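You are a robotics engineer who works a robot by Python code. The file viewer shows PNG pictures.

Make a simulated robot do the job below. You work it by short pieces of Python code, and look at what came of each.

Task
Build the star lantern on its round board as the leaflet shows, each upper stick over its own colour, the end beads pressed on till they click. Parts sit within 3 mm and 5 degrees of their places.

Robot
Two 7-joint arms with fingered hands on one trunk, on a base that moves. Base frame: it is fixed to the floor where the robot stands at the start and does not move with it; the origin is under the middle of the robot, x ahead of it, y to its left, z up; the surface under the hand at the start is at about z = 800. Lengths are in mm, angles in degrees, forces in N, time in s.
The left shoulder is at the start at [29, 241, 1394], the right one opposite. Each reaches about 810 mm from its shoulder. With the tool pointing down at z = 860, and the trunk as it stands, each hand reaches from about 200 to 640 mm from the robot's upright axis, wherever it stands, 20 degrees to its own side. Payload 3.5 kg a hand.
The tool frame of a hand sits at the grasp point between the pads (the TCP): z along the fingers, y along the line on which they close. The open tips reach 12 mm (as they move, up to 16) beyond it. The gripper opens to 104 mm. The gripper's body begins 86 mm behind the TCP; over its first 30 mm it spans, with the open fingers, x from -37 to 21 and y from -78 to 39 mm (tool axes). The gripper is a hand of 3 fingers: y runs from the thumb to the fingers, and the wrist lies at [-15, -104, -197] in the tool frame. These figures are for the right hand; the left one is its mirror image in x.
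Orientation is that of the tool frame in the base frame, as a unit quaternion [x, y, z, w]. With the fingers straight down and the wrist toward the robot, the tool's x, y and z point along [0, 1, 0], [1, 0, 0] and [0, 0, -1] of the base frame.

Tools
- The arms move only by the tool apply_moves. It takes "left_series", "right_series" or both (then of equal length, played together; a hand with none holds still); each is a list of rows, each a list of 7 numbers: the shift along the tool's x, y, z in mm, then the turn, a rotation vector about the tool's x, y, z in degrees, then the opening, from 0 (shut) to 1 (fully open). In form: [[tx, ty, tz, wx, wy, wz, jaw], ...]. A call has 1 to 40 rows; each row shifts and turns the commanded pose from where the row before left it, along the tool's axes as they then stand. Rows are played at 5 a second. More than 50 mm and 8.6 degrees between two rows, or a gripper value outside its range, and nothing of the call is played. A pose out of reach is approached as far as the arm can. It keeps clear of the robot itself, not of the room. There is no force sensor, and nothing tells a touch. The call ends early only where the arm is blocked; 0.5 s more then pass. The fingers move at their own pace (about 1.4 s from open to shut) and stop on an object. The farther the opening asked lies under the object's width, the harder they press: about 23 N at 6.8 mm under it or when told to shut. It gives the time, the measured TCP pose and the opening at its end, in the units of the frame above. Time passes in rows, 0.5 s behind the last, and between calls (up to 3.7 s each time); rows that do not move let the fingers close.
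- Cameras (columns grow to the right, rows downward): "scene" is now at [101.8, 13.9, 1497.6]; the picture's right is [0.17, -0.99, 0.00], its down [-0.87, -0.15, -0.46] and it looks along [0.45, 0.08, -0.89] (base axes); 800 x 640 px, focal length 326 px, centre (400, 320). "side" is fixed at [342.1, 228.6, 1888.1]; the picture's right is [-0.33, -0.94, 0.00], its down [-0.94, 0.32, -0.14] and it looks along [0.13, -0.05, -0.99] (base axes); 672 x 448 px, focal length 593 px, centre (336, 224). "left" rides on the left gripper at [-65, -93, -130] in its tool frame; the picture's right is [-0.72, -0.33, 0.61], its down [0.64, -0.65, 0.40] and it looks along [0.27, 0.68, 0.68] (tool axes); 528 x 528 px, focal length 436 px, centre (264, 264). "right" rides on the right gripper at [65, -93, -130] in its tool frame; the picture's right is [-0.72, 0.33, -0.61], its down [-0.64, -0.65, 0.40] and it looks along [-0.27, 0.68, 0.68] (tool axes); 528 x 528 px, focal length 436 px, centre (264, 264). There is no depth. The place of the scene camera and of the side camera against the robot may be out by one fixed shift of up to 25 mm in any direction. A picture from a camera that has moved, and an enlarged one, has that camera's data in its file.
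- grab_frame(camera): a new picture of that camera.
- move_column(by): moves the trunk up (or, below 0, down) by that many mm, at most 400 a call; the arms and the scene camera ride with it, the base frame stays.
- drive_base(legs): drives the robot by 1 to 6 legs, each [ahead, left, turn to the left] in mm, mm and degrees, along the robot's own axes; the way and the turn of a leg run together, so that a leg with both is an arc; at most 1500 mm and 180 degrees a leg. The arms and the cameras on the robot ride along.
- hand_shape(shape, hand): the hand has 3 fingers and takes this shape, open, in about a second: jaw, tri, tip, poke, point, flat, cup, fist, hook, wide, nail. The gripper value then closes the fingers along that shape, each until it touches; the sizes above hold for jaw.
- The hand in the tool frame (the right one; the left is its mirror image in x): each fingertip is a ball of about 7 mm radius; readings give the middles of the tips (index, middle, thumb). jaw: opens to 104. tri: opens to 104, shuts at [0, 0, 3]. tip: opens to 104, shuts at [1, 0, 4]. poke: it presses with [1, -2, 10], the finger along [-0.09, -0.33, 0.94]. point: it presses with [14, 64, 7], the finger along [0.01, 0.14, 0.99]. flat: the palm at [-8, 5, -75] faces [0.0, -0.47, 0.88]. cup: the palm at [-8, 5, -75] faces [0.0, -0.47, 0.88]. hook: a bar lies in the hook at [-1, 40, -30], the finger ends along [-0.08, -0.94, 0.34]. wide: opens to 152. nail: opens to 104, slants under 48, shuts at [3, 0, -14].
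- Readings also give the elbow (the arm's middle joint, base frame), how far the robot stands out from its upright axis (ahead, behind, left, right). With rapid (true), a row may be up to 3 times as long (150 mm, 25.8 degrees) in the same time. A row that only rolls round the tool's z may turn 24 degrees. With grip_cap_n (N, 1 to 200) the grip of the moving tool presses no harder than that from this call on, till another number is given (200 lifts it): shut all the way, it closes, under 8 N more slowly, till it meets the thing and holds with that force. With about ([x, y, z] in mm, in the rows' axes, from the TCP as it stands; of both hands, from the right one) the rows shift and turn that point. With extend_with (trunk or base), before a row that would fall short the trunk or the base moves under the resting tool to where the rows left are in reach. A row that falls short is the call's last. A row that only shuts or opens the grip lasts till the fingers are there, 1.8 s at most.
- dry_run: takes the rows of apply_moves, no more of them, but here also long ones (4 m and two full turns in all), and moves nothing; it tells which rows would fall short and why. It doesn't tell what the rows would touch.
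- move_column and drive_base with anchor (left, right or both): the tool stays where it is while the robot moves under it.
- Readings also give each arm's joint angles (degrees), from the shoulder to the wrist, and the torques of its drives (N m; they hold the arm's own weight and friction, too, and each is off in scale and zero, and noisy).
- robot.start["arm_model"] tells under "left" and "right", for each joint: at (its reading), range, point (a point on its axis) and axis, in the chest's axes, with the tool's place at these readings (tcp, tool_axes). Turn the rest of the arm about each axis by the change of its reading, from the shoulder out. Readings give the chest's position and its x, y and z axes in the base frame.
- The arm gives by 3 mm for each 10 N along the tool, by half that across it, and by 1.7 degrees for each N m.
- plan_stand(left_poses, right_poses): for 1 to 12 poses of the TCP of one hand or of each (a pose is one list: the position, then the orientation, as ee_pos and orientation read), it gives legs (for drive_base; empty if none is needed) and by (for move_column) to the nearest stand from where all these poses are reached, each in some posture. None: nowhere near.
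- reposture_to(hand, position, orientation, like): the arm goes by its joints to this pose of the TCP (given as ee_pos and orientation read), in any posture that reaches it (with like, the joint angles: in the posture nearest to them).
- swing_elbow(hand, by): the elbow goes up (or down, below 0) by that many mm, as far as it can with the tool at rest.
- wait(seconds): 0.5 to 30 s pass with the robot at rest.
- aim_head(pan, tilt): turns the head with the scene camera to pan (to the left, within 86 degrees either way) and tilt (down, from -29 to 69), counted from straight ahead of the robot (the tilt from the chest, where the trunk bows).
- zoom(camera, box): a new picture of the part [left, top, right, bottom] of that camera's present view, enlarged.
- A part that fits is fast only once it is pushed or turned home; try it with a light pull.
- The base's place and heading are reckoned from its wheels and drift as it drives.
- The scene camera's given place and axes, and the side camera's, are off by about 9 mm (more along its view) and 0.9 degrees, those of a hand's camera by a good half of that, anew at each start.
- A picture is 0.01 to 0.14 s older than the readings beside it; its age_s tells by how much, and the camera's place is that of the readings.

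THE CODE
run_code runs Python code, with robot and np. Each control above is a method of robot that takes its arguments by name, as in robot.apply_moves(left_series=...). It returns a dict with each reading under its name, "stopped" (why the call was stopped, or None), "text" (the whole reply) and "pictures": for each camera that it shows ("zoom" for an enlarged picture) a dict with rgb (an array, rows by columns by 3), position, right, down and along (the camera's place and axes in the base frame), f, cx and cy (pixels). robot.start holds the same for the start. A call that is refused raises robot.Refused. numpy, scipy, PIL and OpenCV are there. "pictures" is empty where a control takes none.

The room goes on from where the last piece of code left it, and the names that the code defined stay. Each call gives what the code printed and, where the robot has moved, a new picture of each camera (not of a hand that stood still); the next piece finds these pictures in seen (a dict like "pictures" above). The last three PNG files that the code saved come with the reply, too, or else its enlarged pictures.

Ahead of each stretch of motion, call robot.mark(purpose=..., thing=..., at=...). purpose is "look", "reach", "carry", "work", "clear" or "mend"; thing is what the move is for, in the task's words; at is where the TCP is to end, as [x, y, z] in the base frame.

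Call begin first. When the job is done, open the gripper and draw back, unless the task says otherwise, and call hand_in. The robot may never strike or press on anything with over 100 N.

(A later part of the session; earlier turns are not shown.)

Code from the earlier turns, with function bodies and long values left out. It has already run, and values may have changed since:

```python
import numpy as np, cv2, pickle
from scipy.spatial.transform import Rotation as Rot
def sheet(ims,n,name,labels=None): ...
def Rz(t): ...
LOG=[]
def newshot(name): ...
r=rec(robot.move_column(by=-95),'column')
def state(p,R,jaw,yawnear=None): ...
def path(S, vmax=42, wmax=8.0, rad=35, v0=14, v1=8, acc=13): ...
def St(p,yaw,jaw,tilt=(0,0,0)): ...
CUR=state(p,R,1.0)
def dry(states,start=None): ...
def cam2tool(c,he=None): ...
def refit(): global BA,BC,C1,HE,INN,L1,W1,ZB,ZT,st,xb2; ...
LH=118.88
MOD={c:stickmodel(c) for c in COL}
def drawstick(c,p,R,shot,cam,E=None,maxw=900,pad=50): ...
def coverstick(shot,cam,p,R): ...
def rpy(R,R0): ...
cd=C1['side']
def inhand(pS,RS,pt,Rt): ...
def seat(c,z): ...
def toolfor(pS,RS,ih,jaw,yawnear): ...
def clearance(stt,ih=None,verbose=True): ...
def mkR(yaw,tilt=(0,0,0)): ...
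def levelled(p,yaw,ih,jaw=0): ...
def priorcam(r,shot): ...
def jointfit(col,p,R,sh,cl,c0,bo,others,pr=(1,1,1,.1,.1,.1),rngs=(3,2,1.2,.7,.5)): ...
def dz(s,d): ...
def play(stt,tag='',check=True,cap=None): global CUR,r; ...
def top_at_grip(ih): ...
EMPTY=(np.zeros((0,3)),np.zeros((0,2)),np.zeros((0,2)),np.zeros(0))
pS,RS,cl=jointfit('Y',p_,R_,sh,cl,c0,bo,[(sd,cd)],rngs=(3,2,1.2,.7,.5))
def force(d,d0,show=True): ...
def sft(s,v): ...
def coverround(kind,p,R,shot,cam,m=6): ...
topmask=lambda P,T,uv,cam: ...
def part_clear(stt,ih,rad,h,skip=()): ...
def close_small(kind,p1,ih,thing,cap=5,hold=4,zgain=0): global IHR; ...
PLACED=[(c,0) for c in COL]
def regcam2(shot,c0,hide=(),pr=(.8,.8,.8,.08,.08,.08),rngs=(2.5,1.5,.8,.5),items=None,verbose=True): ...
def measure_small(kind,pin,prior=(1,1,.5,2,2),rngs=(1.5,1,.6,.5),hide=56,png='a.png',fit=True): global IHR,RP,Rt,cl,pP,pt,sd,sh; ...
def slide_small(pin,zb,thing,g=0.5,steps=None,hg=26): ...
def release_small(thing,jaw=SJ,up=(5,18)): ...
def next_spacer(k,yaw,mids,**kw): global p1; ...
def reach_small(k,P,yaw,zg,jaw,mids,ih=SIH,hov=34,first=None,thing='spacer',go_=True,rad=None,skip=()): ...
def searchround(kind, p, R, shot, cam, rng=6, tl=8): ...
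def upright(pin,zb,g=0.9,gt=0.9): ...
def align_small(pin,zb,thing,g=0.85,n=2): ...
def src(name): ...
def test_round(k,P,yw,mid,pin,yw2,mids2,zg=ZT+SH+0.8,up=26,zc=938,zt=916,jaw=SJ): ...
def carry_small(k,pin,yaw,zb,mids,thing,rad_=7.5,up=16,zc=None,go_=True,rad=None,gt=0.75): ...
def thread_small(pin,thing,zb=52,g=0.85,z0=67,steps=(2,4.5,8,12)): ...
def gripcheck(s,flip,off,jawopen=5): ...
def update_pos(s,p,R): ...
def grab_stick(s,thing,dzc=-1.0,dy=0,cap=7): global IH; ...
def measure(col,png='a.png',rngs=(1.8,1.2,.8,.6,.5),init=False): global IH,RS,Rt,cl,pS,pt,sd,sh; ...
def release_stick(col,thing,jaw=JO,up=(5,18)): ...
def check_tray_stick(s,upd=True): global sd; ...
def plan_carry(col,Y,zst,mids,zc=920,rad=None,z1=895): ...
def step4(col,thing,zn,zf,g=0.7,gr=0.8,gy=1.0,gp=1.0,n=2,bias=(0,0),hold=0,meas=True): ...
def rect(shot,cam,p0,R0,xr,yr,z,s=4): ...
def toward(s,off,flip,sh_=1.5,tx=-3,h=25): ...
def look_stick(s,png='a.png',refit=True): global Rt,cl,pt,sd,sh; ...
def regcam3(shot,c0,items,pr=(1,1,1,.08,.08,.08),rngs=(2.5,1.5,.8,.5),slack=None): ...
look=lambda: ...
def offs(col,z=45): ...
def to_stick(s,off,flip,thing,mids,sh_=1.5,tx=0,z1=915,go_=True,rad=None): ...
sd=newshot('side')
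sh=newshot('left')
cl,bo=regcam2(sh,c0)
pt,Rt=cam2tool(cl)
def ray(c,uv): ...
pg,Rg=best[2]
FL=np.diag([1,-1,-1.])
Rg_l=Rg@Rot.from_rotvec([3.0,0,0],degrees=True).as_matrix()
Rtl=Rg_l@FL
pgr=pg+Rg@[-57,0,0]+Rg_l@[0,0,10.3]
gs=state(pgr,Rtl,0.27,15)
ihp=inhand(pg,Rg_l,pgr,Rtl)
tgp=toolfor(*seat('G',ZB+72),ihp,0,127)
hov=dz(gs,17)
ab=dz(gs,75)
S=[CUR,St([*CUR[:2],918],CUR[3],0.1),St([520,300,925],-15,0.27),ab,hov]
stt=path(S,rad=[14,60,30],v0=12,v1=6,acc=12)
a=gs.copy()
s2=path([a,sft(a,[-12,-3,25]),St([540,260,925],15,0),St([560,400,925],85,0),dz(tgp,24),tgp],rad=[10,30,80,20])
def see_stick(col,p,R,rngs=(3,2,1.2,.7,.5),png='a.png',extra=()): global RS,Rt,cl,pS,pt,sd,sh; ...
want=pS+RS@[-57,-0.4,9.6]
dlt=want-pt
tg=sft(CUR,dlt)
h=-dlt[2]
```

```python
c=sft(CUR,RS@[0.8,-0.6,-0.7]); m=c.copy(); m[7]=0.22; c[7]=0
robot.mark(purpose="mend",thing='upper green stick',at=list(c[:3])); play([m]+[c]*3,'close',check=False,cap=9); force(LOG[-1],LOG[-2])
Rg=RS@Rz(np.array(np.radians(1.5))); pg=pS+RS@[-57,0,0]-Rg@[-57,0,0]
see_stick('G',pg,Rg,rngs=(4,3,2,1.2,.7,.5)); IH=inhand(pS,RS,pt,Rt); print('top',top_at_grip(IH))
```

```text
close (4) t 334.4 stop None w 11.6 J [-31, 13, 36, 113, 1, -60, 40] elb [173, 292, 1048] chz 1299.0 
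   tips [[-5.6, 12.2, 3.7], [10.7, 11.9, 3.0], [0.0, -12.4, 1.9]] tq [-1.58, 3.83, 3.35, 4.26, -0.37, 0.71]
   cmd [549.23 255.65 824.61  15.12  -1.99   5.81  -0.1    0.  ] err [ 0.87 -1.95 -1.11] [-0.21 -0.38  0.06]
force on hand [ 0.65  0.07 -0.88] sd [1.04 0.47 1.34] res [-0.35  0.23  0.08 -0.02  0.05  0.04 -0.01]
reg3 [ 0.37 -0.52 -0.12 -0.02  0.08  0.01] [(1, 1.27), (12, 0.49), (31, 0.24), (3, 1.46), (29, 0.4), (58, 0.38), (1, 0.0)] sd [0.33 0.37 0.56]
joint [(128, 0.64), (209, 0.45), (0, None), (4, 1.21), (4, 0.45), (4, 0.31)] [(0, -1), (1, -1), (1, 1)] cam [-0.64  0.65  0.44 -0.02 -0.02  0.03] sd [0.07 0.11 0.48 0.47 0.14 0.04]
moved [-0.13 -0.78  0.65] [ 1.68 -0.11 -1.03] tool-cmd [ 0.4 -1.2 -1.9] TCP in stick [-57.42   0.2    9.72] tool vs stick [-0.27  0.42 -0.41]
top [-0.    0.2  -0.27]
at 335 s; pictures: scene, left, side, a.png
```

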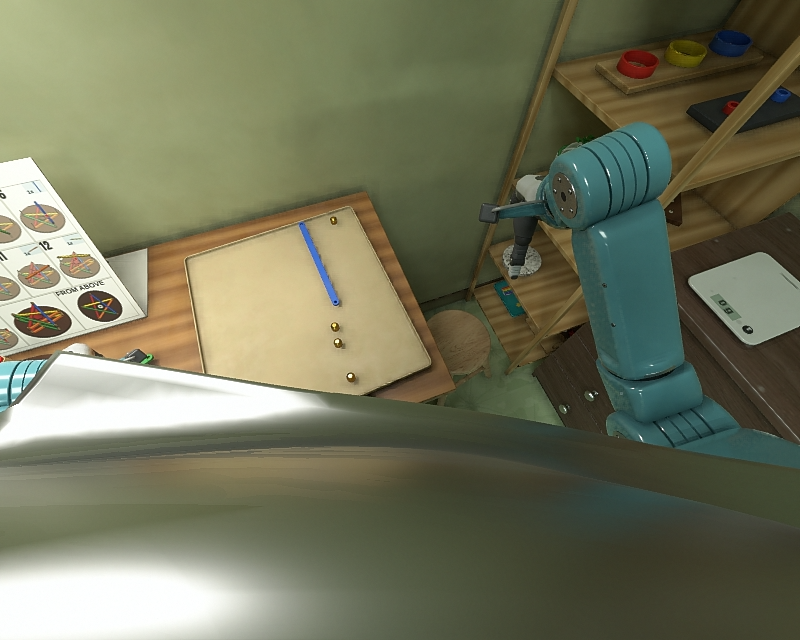

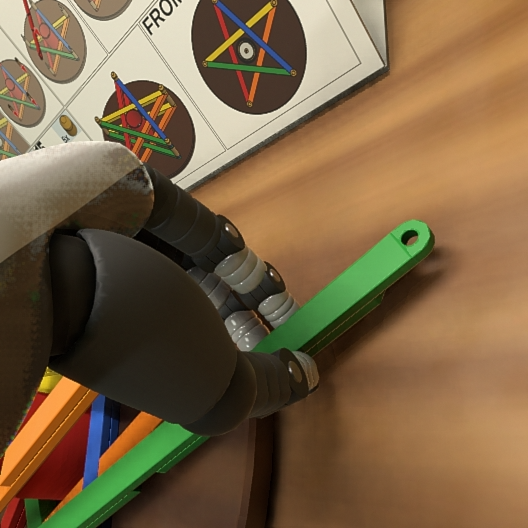

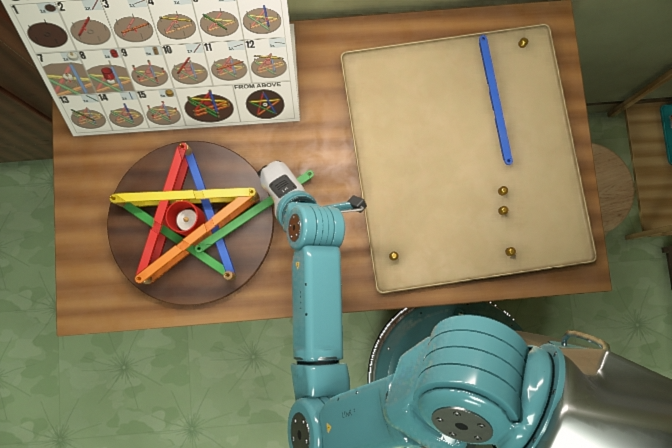

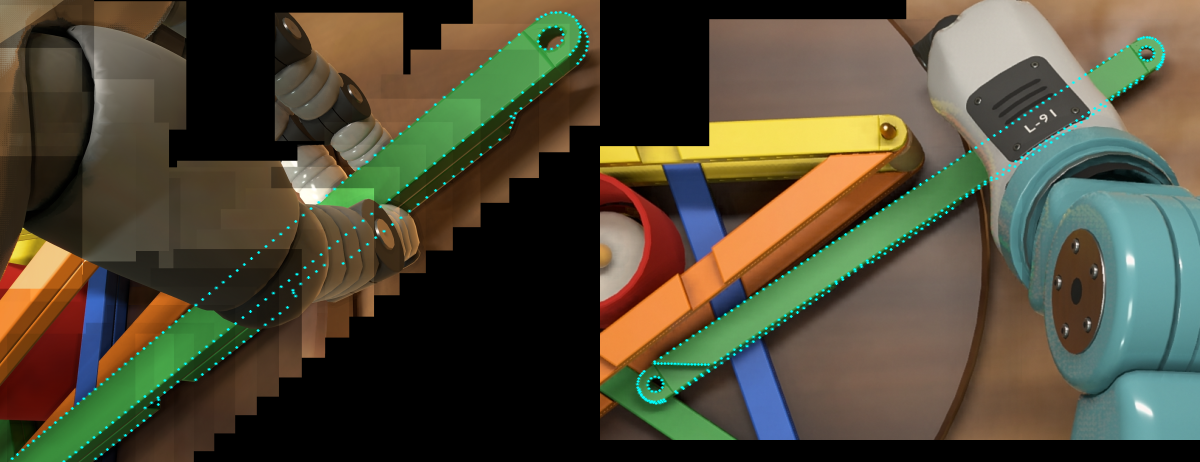

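```python
def sagged(ih,deg):
    xg=-(ih[0]@ih[1][:,0]); piv=np.array([xg,0,6.]); dR=Rot.from_rotvec([0,deg*np.sign(-xg),0],degrees=True).as_matrix()
    return ih[0]+ih[1]@(piv-dR@piv),ih[1]@dR
IH=sagged(IH,2.2); print(IH[0],top_at_grip(IH))
out=RS[:,1]*[1,1,0]; tg=toolfor(*seat('G',ZB+73.5),IH,0,127); up=tg.copy(); up[2]=924
S=[CUR,sft(CUR,out*1+[0,0,8]),sft(CUR,out*12+[0,0,24]),levelled([*(CUR[:3]+out*16)[:2],918],CUR[3]+4,IH),levelled([565,410,926],88,IH),up,tg]
stt=path(S,rad=[5,10,20,80,20],v0=4,v1=8,acc=8); b=clearance(stt,IH); tx=dry(stt); print(len(stt),tx,tg)
# gap from the carried stick to the upper orange stick while below its top
po,Ro_=seat('O',ZB+45); m=9
for s in np.concatenate([np.linspace(a,b_,4)[1:] for a,b_ in zip([CUR]+list(stt[:-1]),stt)]):
    R=mkR(s[3],s[4:7]); Q=s[:3]+(IH[0]+np.array([[x,0,5] for x in np.linspace(-119,119,25)])@IH[1].T)@R.T; q=(Q-po)@Ro_
    d=np.maximum(np.maximum(np.abs(q[:,1])-14,np.abs(q[:,2]-5)-10),np.abs(q[:,0])-133); m=min(m,d.min())
print('gap to upper orange',m); assert 'every row' in tx and m>4 and min(b.values())>3
robot.mark(purpose="carry",thing='upper green stick',at=list(tg[:3])); play(stt,'carryG1'); measure('G')
```

```text
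[57.23 -0.27 11.5 ] [ 0.01  0.2  -0.28]
clear {'L': 6, 'BR': 6, 'R': 13, 'shade': 13}
21 every row is in reach
 [580.53 492.13 898.08 126.32  -0.26   1.78  -0.     0.  ]
gap to upper orange 8.136013916441584
carryG1 (21) t 339.1 stop None w 11.3 J [4, 41, 66, 59, -22, -104, 94] elb [383, 276, 1085] chz 1299.3 
   tips [[-6.0, 10.9, 4.0], [10.7, 11.9, 3.0], [0.0, -12.4, 1.9]] tq [0.62, 9.58, 0.84, 4.6, -0.7, 0.07]
   cmd [580.53 492.13 898.08 126.32  -0.26   1.78  -0.     0.  ] err [ 0.87 -2.03 -2.78] [ 0.12 -0.26 -0.03]
board still 27 28 [0.03 0.05]
reg2 [-0.13 -0.3   0.84  0.01 -0.02 -0.04] [(5, 0.13), (24, 0.39), (12, 0.31), (98, 0.28), (38, 0.4), (29, 0.23), (121, 0.68)] sd [0.27 0.26 0.25]
joint [(132, 0.36), (179, 0.48), (0, None), (4, 0.1), (4, 1.26)] [(0, -1), (1, 1)] cam [ 0.26 -0.12 -0.15  0.01  0.01 -0.01] sd [0.15 0.06 0.48 0.36 0.1  0.03]
in hand moved [-0.02  1.68 -0.29] [-0.89 -1.14 -1.14] top [-0.01  0.59  0.59] tool-cmd [ 1.14 -1.69 -3.51] [ 0.19 -0.31  0.02]
STICK rpy [-0.7  -0.83 -1.15]  near [-0.03  2.81 73.23]  far [-0.04 -1.98 71.7 ]
at 339 s; pictures: scene, left, side, a.png
```

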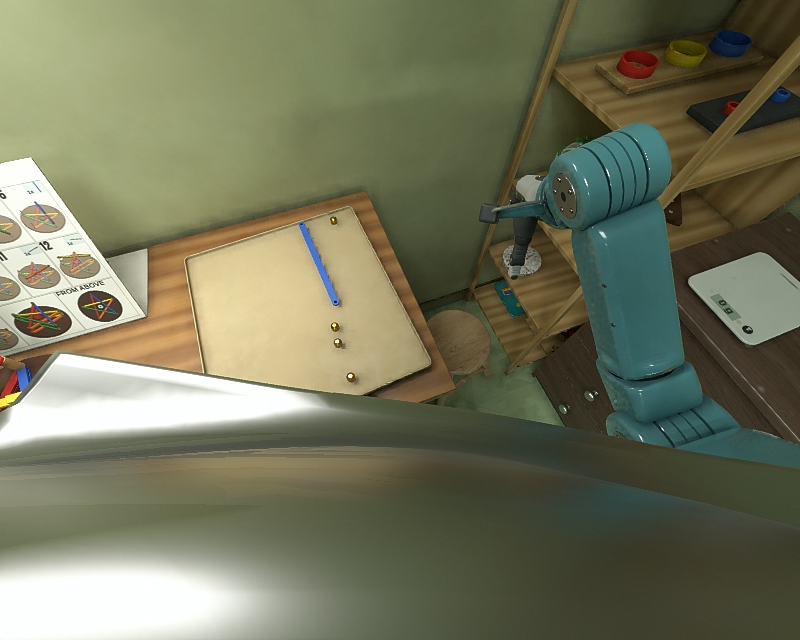

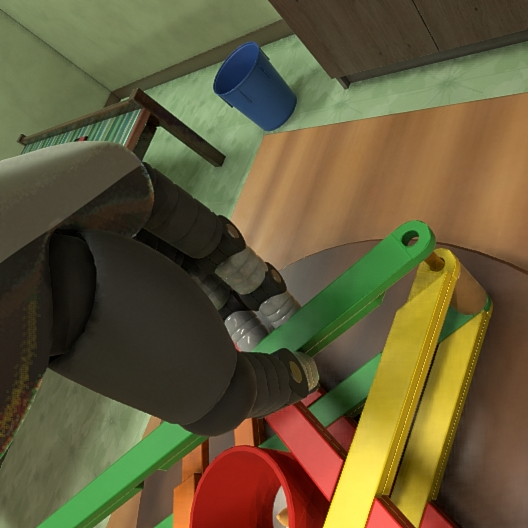

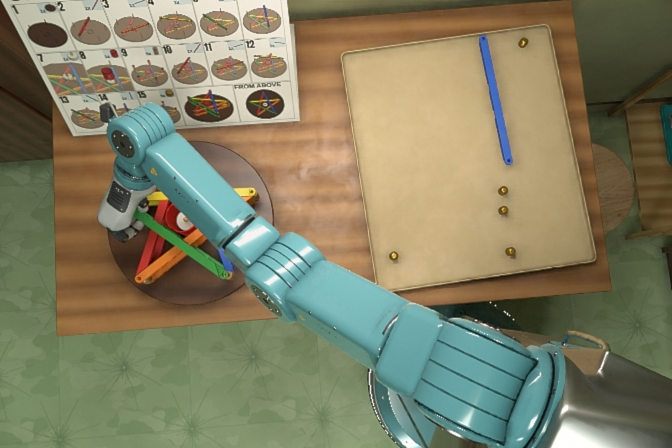

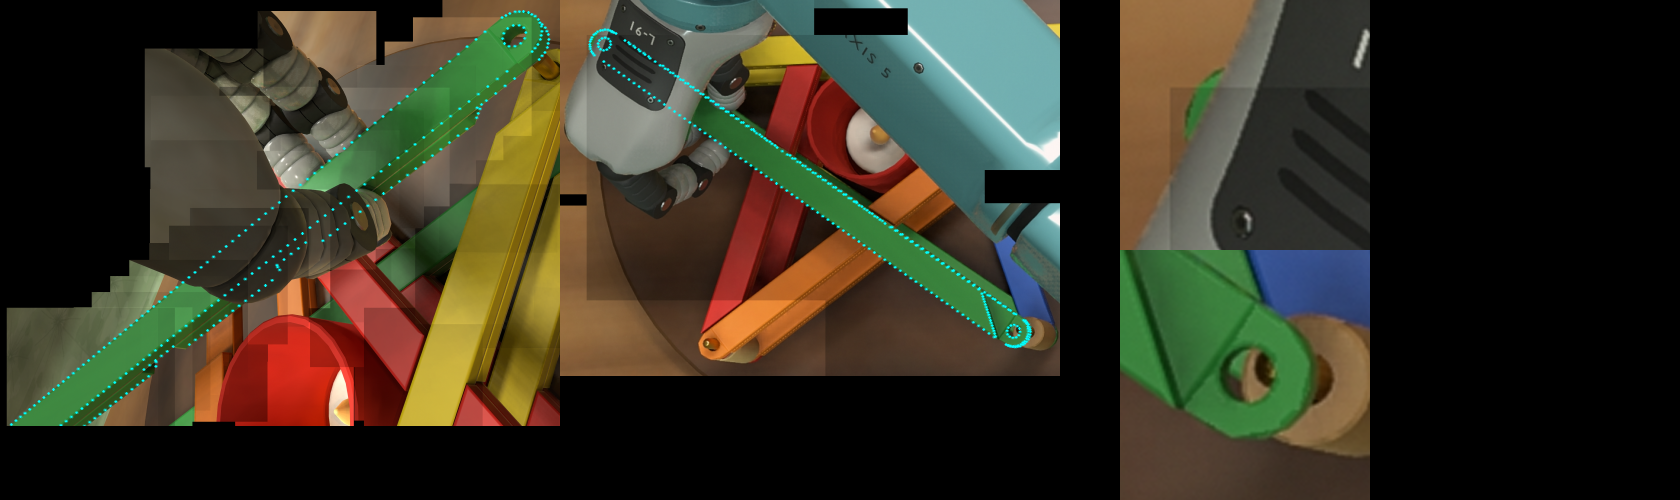

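```python
step4('G','upper green stick',67.8,66.6,g=0.65,gr=0.7,n=2)
```

```text
step (2) t 339.8 stop None w 11.3 J [5, 41, 66, 57, -22, -103, 95] elb [384, 276, 1090] chz 1299.3 
   tips [[-6.0, 10.9, 4.0], [10.1, 12.5, 4.1], [0.2, -13.2, 1.4]] tq [0.6, 9.82, 0.83, 4.61, -0.54, 0.12]
   cmd [579.88 493.   892.74 127.47   0.22   1.86   0.     0.  ] err [-0.38 -0.3  -1.34] [ 0.21  0.09 -0.09]
board still 23 24 [0.04 0.08]
reg2 [ 0.56  0.28  0.96 -0.04 -0.   -0.05] [(5, 0.34), (21, 0.63), (13, 0.24), (96, 0.6), (33, 0.24), (28, 0.22), (123, 0.7)] sd [0.27 0.26 0.27]
joint [(135, 0.37), (180, 0.5), (0, None), (4, 0.16), (4, 1.48)] [(0, -1), (1, 1)] cam [ 0.29 -0.05 -0.21  0.    0.01 -0.01] sd [0.14 0.07 0.49 0.38 0.1  0.04]
in hand moved [-0.19  1.47  1.47] [-0.09  1.49 -1.52] top [-0.04  0.51  0.59] tool-cmd [ 0.61 -0.71 -2.61] [ 0.35 -0.02 -0.15]
STICK rpy [-0.13  0.29 -1.35]  near [-0.13  0.98 69.99]  far [-0.22 -4.65 63.81]
at 340 s; pictures: scene, left, side, a.png
```

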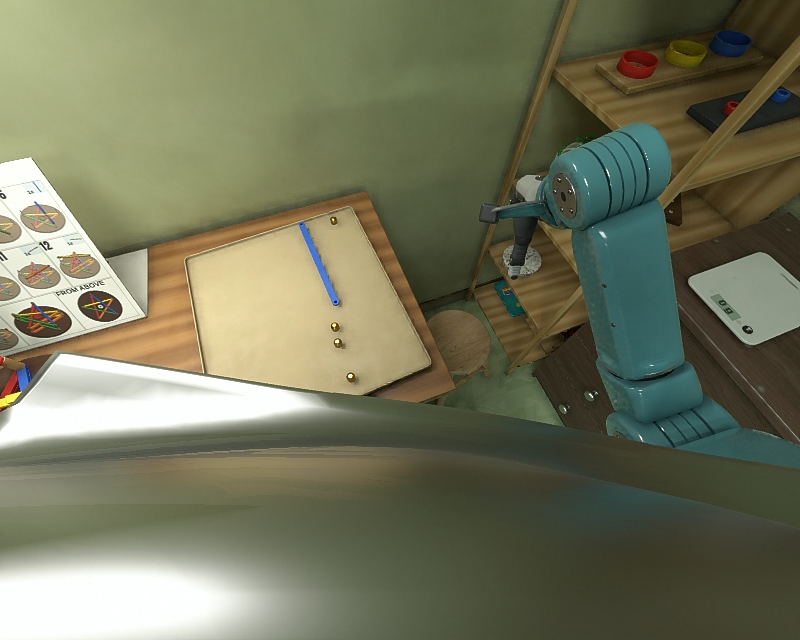

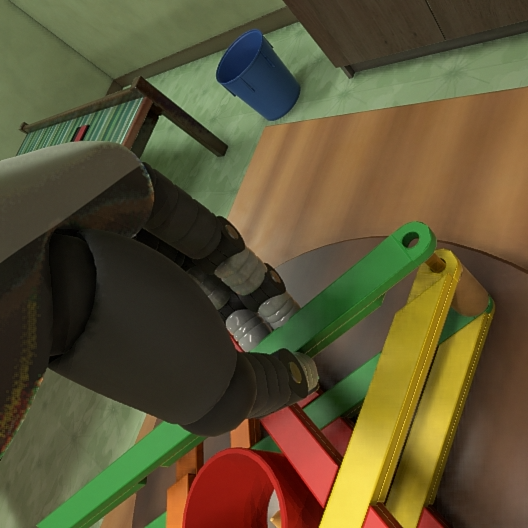

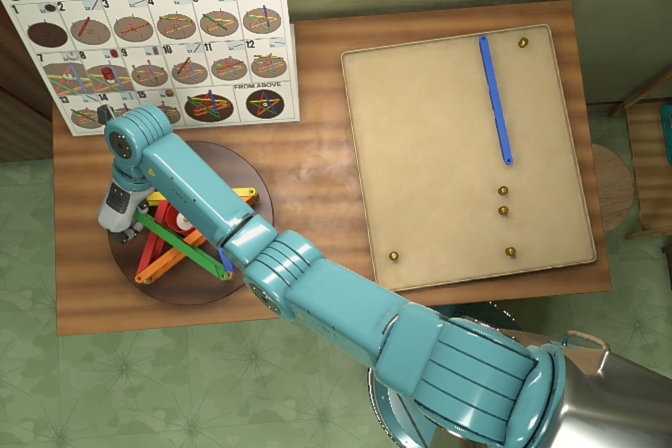

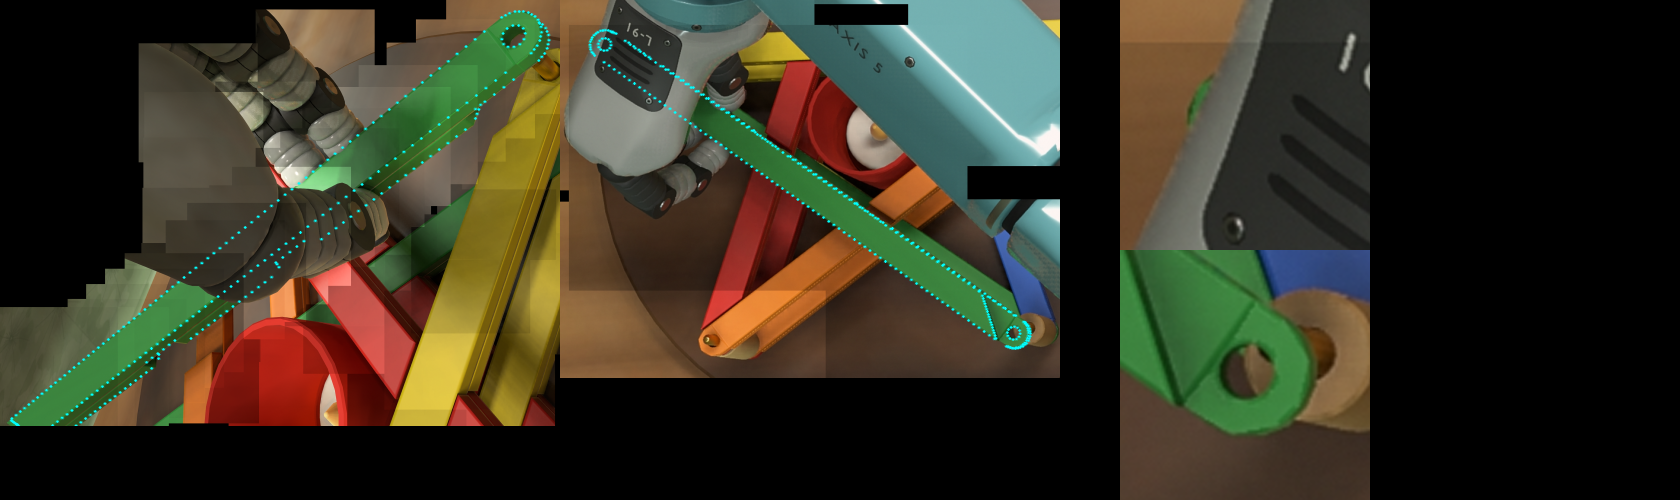

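```python
step4('G','upper green stick',68.0,66.6,g=0.7,gr=0.0,gy=1.0,n=2)
```

```text
step (2) t 340.4 stop None w 11.3 J [6, 42, 66, 54, -22, -103, 96] elb [394, 279, 1095] chz 1299.3 
   tips [[-6.0, 10.9, 4.0], [10.1, 12.5, 4.1], [0.2, -13.2, 1.4]] tq [1.39, 10.3, 0.83, 4.0, -0.6, -0.17]
   cmd [580.12 492.76 891.99 128.83   0.18   3.01   0.     0.  ] err [-0.62 -0.16 -0.69] [ 0.17 -0.22 -0.21]
board still 30 31 [-0.    0.04]
reg2 [ 0.08 -0.54  0.66  0.01  0.03 -0.01] [(6, 0.13), (23, 0.41), (11, 0.13), (93, 0.36), (1, 1.74), (31, 0.2), (26, 0.2), (122, 0.55)] sd [0.26 0.25 0.25]
joint [(130, 0.41), (175, 0.49), (0, None), (4, 0.06), (4, 1.84)] [(0, -1), (1, 1)] cam [ 0.24 -0.17 -0.19  0.01  0.01 -0.02] sd [0.15 0.07 0.54 0.38 0.11 0.04]
in hand moved [ 0.07 -0.05 -0.07] [ 0.33 -0.27  0.15] top [-0.05  0.67  0.78] tool-cmd [ 0.31 -0.42 -1.84] [ 0.2  -0.37 -0.17]
STICK rpy [ 0.03 -0.8   0.18]  near [ 0.03 -0.88 68.65]  far [ 0.07 -0.16 66.97]
at 340 s; pictures: scene, side, a.png
```

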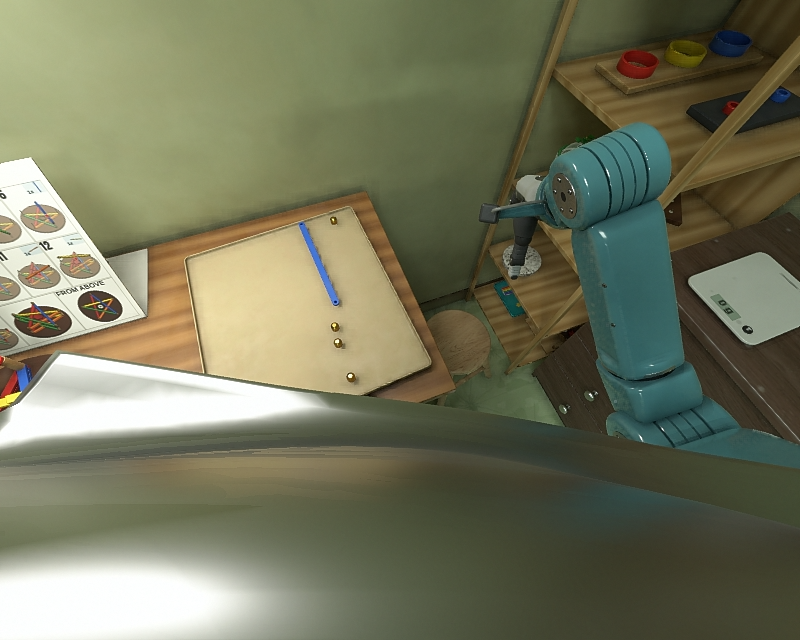

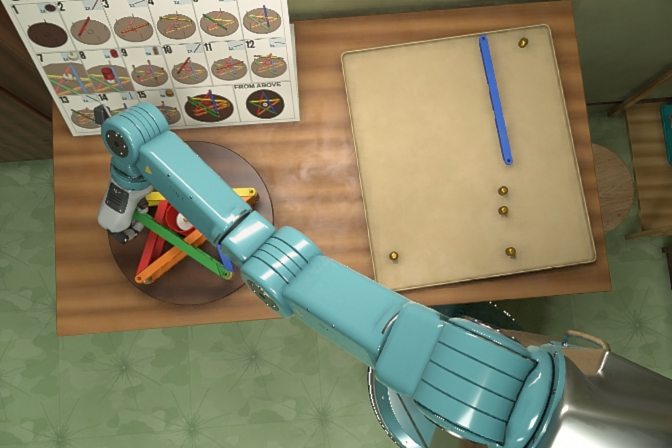

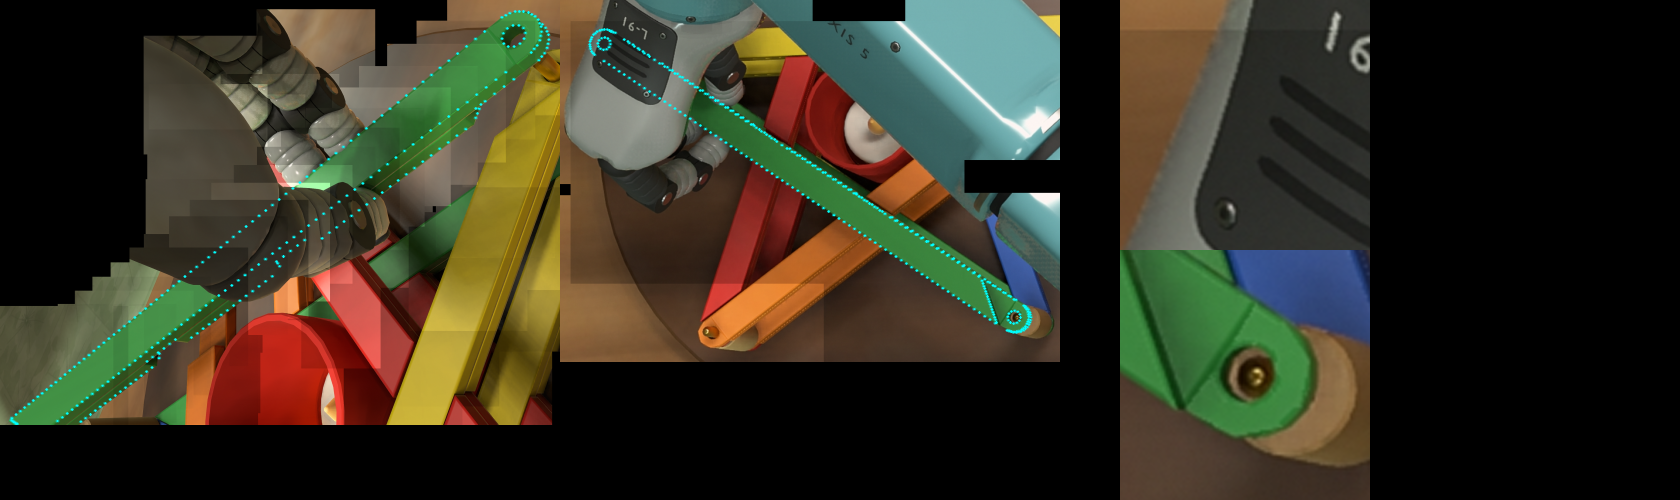

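```python
step4('G','upper green stick',62.0,58.3,g=0.7,gr=0.0,gy=0.8,n=3)
```

```text
step (3) t 341.3 stop None w 11.3 J [6, 42, 66, 52, -22, -102, 97] elb [392, 278, 1093] chz 1299.3 
   tips [[-6.0, 10.9, 4.0], [10.1, 12.5, 4.1], [0.2, -13.2, 1.4]] tq [1.47, 9.97, 0.56, 4.28, -0.64, 0.0]
   cmd [580.38 492.35 884.81 128.69   0.2    2.53   0.     0.  ] err [-0.28 -1.05 -2.51] [ 0.16  0.27 -0.21]
board still 20 17 [-0.69 -0.88]
reg2 [ 0.4  -0.67  0.71  0.02  0.02 -0.04] [(8, 0.5), (22, 0.19), (8, 0.23), (98, 0.38), (29, 0.22), (24, 0.28), (110, 0.43)] sd [0.24 0.24 0.28]
joint [(119, 0.32), (179, 0.53), (0, None)] [] cam [ 0.29 -0.14 -0.25  0.01  0.01 -0.01] sd [0.15 0.07 0.55 0.38 0.11 0.04]
in hand moved [-0.03 -0.17 -0.07] [0.73 0.02 0.06] top [-0.05  0.69  0.69] tool-cmd [-0.04  0.23 -2.76] [ 0.11  0.08 -0.24]
STICK rpy [ 0.69 -0.74  0.17]  near [-0.09 -1.07 60.71]  far [-0.05 -0.34 58.8 ]
at 341 s; pictures: scene, left, side, a.png
```

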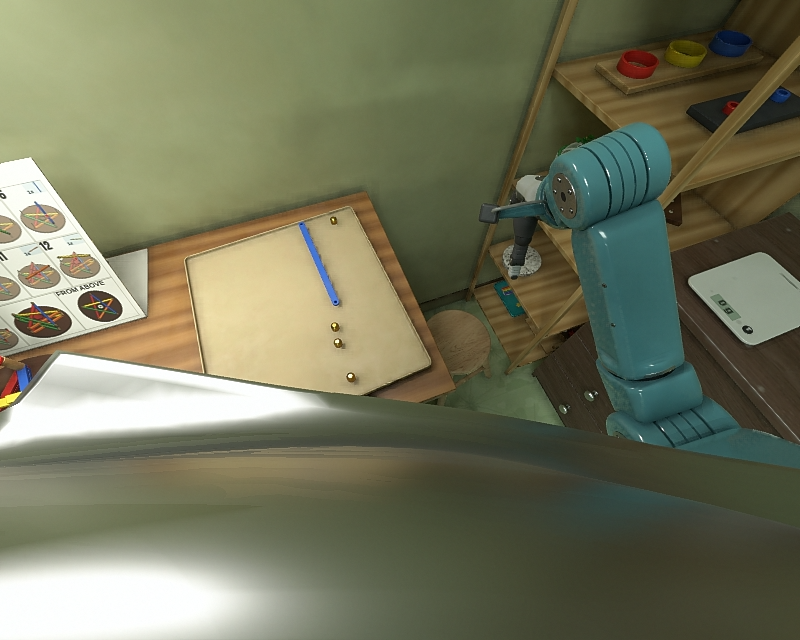

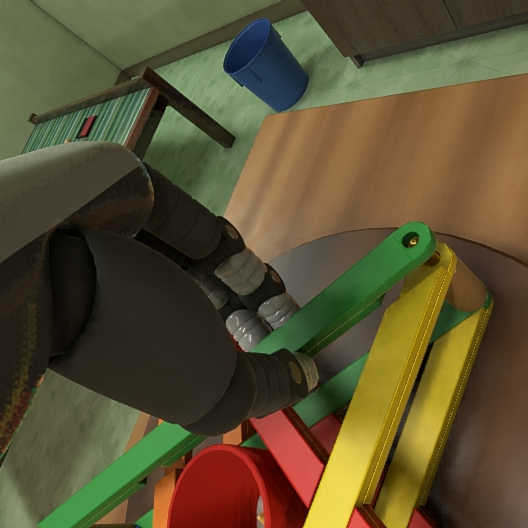

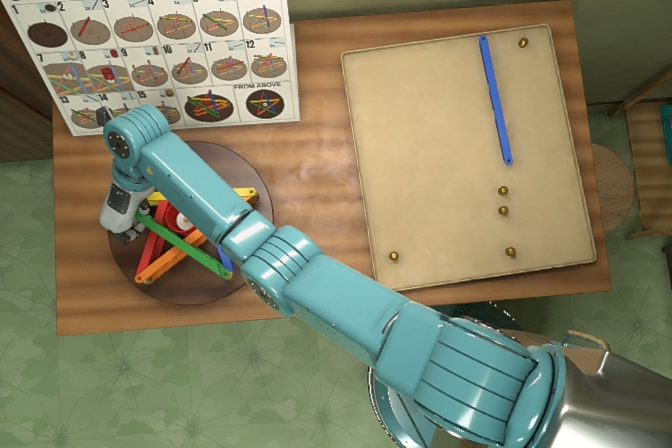

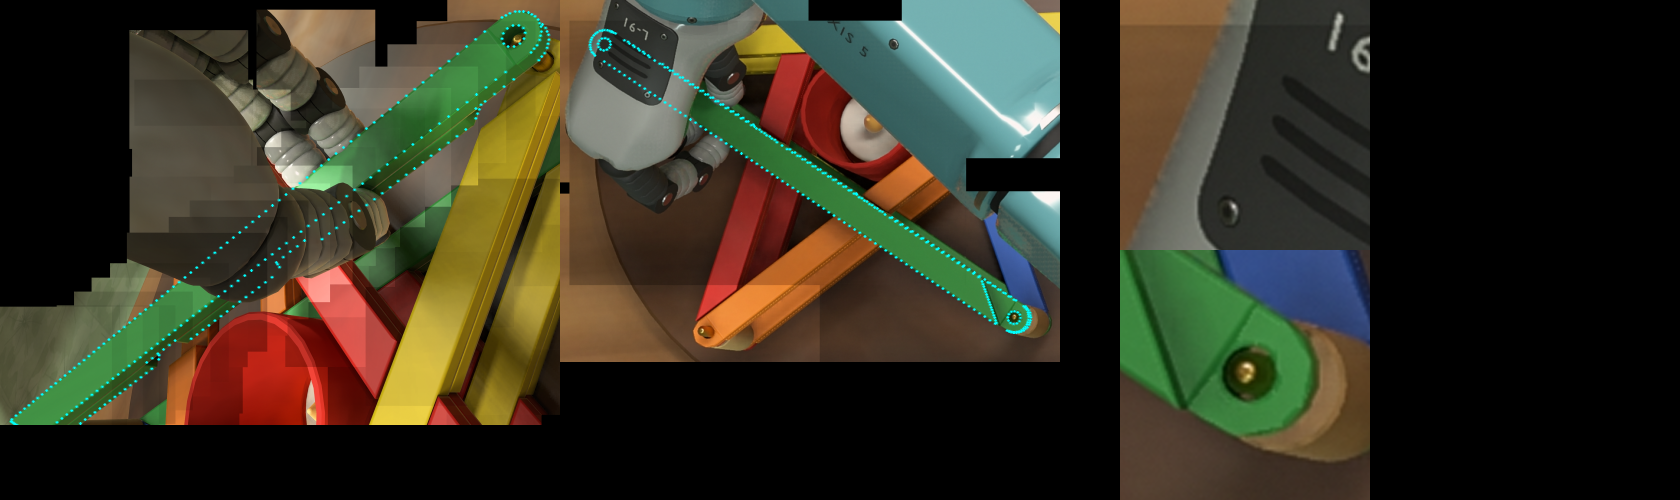

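```python
OFFS={'R':(0.08,-0.17,-0.95),'O':(-0.67,0.29,-0.47),'Y':(0.42,0.16,0.63)}
def cross_offsets(col):
    p0,R0=seat(col,ZB); out=[]
    for c,(dx,y0,y1) in OFFS.items():
        pc,Rc=seat(c,ZB); A=np.stack([R0[:2,0],-Rc[:2,0]],1); s,t=np.linalg.solve(A,(pc-p0)[:2])
        d=R0.T@Rc@[dx,(y0+y1)/2+(y1-y0)/2*t/LH,0]; n=(R0.T@Rc[:,1])[:2]
        print(c,'at x %.0f'%s,'offset',d[:2].round(2),'normal',n.round(2),'along normal %.2f'%(d[:2]@n))
cross_offsets('G')
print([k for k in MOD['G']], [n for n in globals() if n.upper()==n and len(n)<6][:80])
```

```text
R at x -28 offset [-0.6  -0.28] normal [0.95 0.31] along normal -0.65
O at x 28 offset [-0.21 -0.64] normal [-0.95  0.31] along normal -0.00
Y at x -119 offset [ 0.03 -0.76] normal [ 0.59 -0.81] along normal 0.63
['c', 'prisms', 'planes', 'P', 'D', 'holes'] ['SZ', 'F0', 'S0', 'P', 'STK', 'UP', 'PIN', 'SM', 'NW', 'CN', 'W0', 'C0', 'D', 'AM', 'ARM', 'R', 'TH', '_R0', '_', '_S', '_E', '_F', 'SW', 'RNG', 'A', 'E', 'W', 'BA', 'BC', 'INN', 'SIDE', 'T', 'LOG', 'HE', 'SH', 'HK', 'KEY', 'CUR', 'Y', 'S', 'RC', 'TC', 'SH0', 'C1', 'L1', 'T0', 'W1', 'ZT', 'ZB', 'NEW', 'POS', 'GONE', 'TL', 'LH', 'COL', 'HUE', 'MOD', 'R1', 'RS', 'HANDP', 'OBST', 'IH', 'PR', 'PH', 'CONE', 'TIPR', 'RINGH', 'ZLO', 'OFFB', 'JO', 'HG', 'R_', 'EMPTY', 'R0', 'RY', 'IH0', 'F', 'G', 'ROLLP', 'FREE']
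at 341 s; pictures: none, as the robot has not moved
```

```python
step4('G','upper green stick',54.0,49.0,g=0.8,gr=0.7,gy=0.6,gp=0.8,n=4,bias=(-0.3,-0.5))
```

```text
step (4) t 342.5 stop None w 11.3 J [6, 42, 66, 52, -23, -100, 98] elb [391, 276, 1092] chz 1299.3 
   tips [[-6.0, 10.9, 4.0], [10.1, 12.5, 4.1], [0.4, -13.2, 3.2]] tq [0.75, 9.76, 0.73, 4.43, -0.61, -0.04]
   cmd [580.68 492.11 877.3  128.59  -0.26   1.92  -0.     0.  ] err [-0.48 -0.71 -1.3 ] [ 0.32 -0.32 -0.3 ]
board still 39 41 [ 0.02 -0.03]
reg2 [ 0.16  0.03  0.9   0.01  0.02 -0.07] [(9, 0.99), (21, 0.46), (6, 0.08), (95, 0.43), (24, 0.25), (21, 0.58), (109, 0.42)] sd [0.24 0.23 0.26]
joint [(115, 0.19), (182, 0.42), (0, None)] [] cam [ 0.28 -0.13 -0.2   0.01  0.02 -0.  ] sd [0.14 0.07 0.49 0.35 0.1  0.04]
in hand moved [ 0.02 -0.45 -0.59] [ 1.3  -0.5   0.18] top [-0.03  0.63  0.61] tool-cmd [-0.35  0.28 -2.51] [ 0.33 -0.39 -0.3 ]
STICK rpy [ 1.71 -0.17  0.3 ]  near [-0.15 -0.94 54.14]  far [-0.14  0.45 49.88]
at 343 s; pictures: scene, left, side, a.png
```

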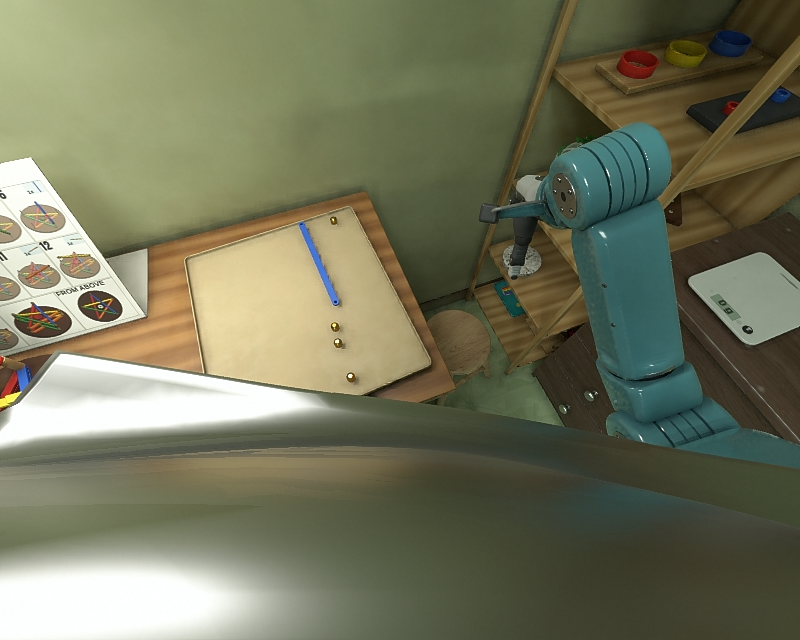

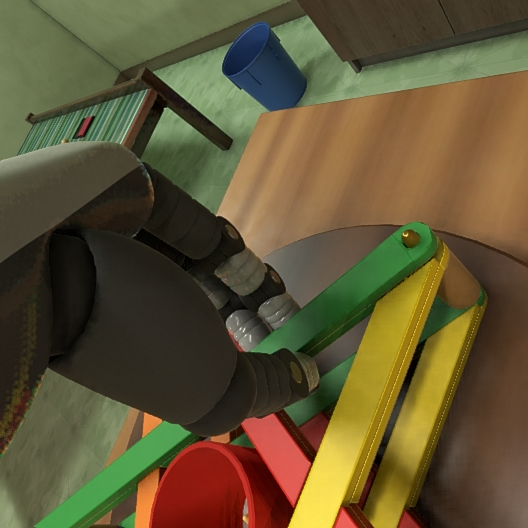

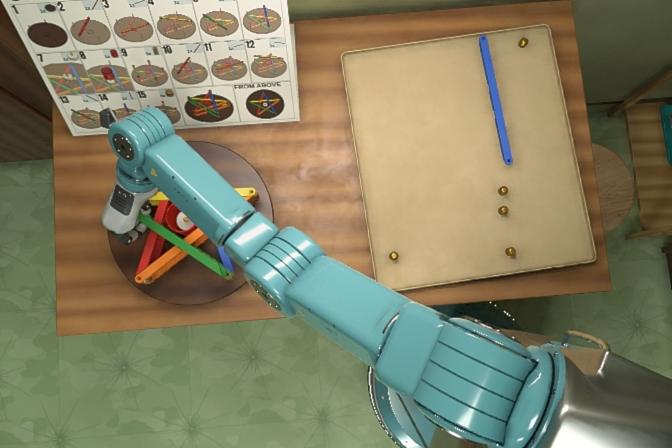

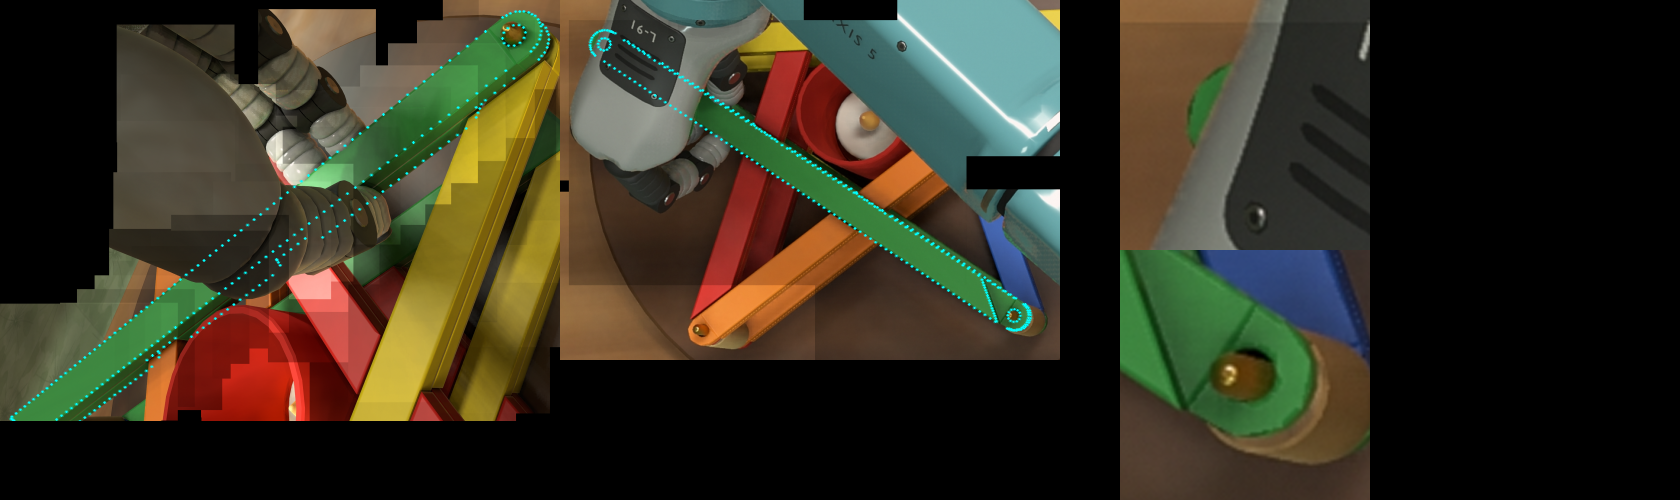

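```python
step4('G','upper green stick',52.0,47.5,g=0.7,gr=0.6,gy=1.5,gp=0.5,n=3,bias=(-0.3,-0.6))
```

```text
step (3) t 343.3 stop None w 10.9 J [6, 42, 65, 52, -23, -100, 98] elb [391, 274, 1092] chz 1299.3 
   tips [[-6.0, 10.9, 4.0], [10.1, 12.5, 4.1], [0.4, -13.2, 3.2]] tq [1.56, 10.22, 0.41, 4.16, -0.73, -0.04]
   cmd [580.83 492.09 875.09 128.14  -1.28   1.86  -0.02   0.  ] err [-2.23  0.21 -1.99] [ 0.29 -0.02 -0.37]
board still 42 43 [-0.03  0.02]
reg2 [ 0.11 -0.05 -0.5  -0.04 -0.   -0.11] [(13, 0.84), (20, 0.57), (5, 0.91), (101, 0.53), (23, 0.17), (17, 0.23), (111, 0.61)] sd [0.23 0.23 0.26]
joint [(119, 0.19), (178, 0.42), (0, None)] [] cam [ 0.17  0.   -0.14 -0.    0.01 -0.  ] sd [0.15 0.07 0.47 0.35 0.1  0.03]
in hand moved [-0.21 -0.16  1.1 ] [-0.15  1.14  0.07] top [-0.04  0.55  0.57] tool-cmd [-0.91  0.48 -1.91] [ 0.31 -0.06 -0.36]
STICK rpy [ 0.52  0.66 -0.01]  near [ 0.04 -1.02 53.46]  far [-0.03 -1.02 45.72]
at 343 s; pictures: scene, side, a.png
```

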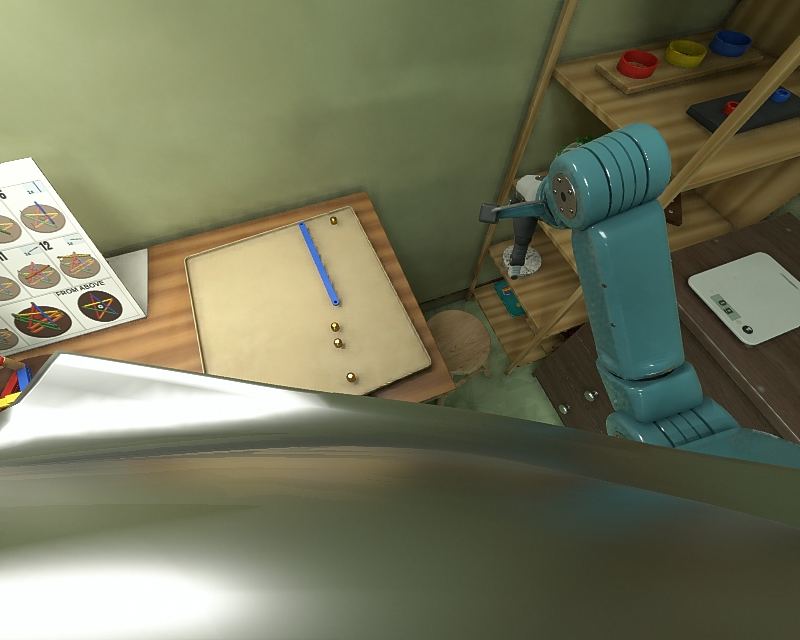

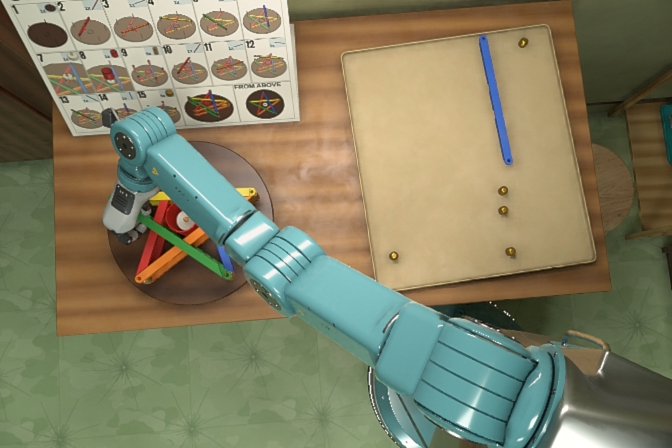

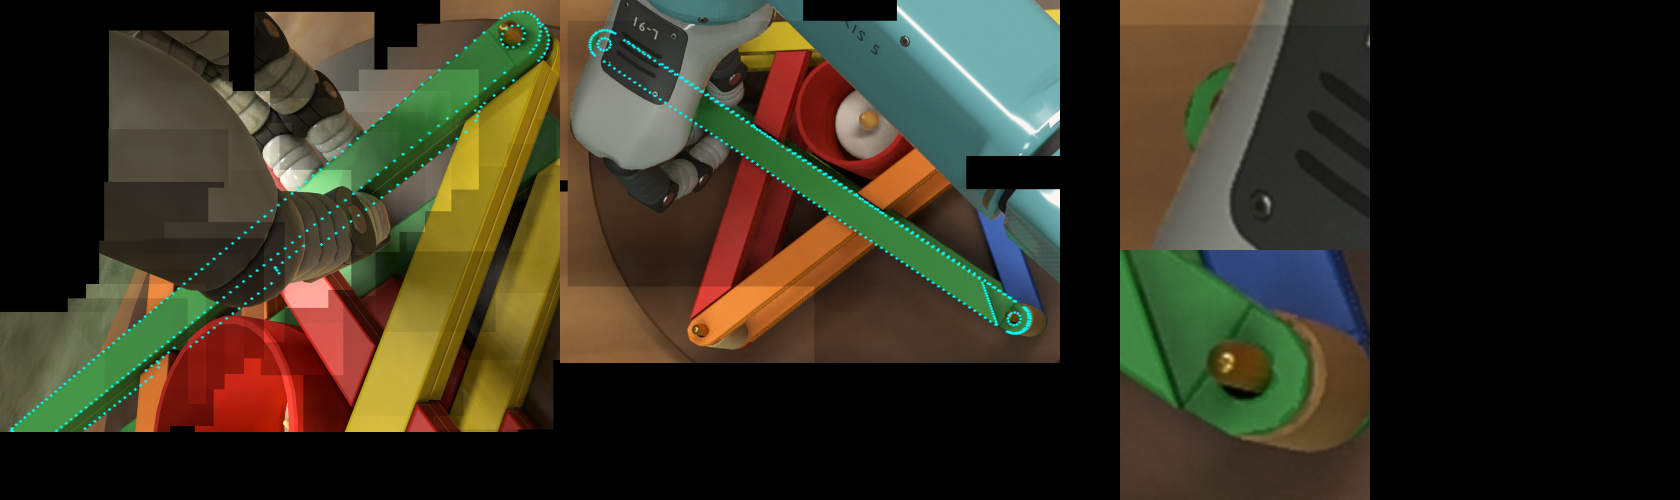

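```python
step4('G','upper green stick',49.7,44.8,g=0.7,gr=0.5,gy=0.0,gp=0.6,n=2,bias=(-0.2,-0.5))
```

```text
step (2) t 344.0 stop None w 10.9 J [7, 42, 64, 49, -24, -99, 99] elb [395, 273, 1095] chz 1299.3 
   tips [[-6.0, 10.9, 4.0], [9.7, 12.1, 4.4], [0.4, -13.2, 3.2]] tq [1.21, 9.84, 0.85, 4.26, -0.51, -0.08]
   cmd [581.23 491.89 872.06 128.13  -1.56   2.26  -0.03   0.  ] err [-0.73  1.11 -2.26] [ 0.09 -0.1  -0.27]
board still 45 26 [-0.56 -0.96]
reg2 [-0.19 -0.04  0.12 -0.02 -0.02 -0.12] [(17, 0.37), (18, 0.42), (3, 0.21), (94, 0.6), (20, 0.25), (29, 0.18), (103, 0.63)] sd [0.22 0.22 0.24]
joint [(113, 0.2), (188, 0.57), (0, None)] [] cam [ 0.22 -0.19 -0.12  0.02  0.02  0.  ] sd [0.15 0.07 0.48 0.35 0.1  0.04]
in hand moved [ 0.12 -0.38 -0.81] [ 1.02 -0.51  0.21] top [-0.02  0.53  0.28] tool-cmd [-0.33  0.96 -2.52] [ 0.11 -0.26 -0.33]
STICK rpy [ 1.08 -0.06  0.15]  near [-0.86 -0.76 49.34]  far [-0.86 -0.06 44.6 ]
at 344 s; pictures: scene, left, side, a.png
```

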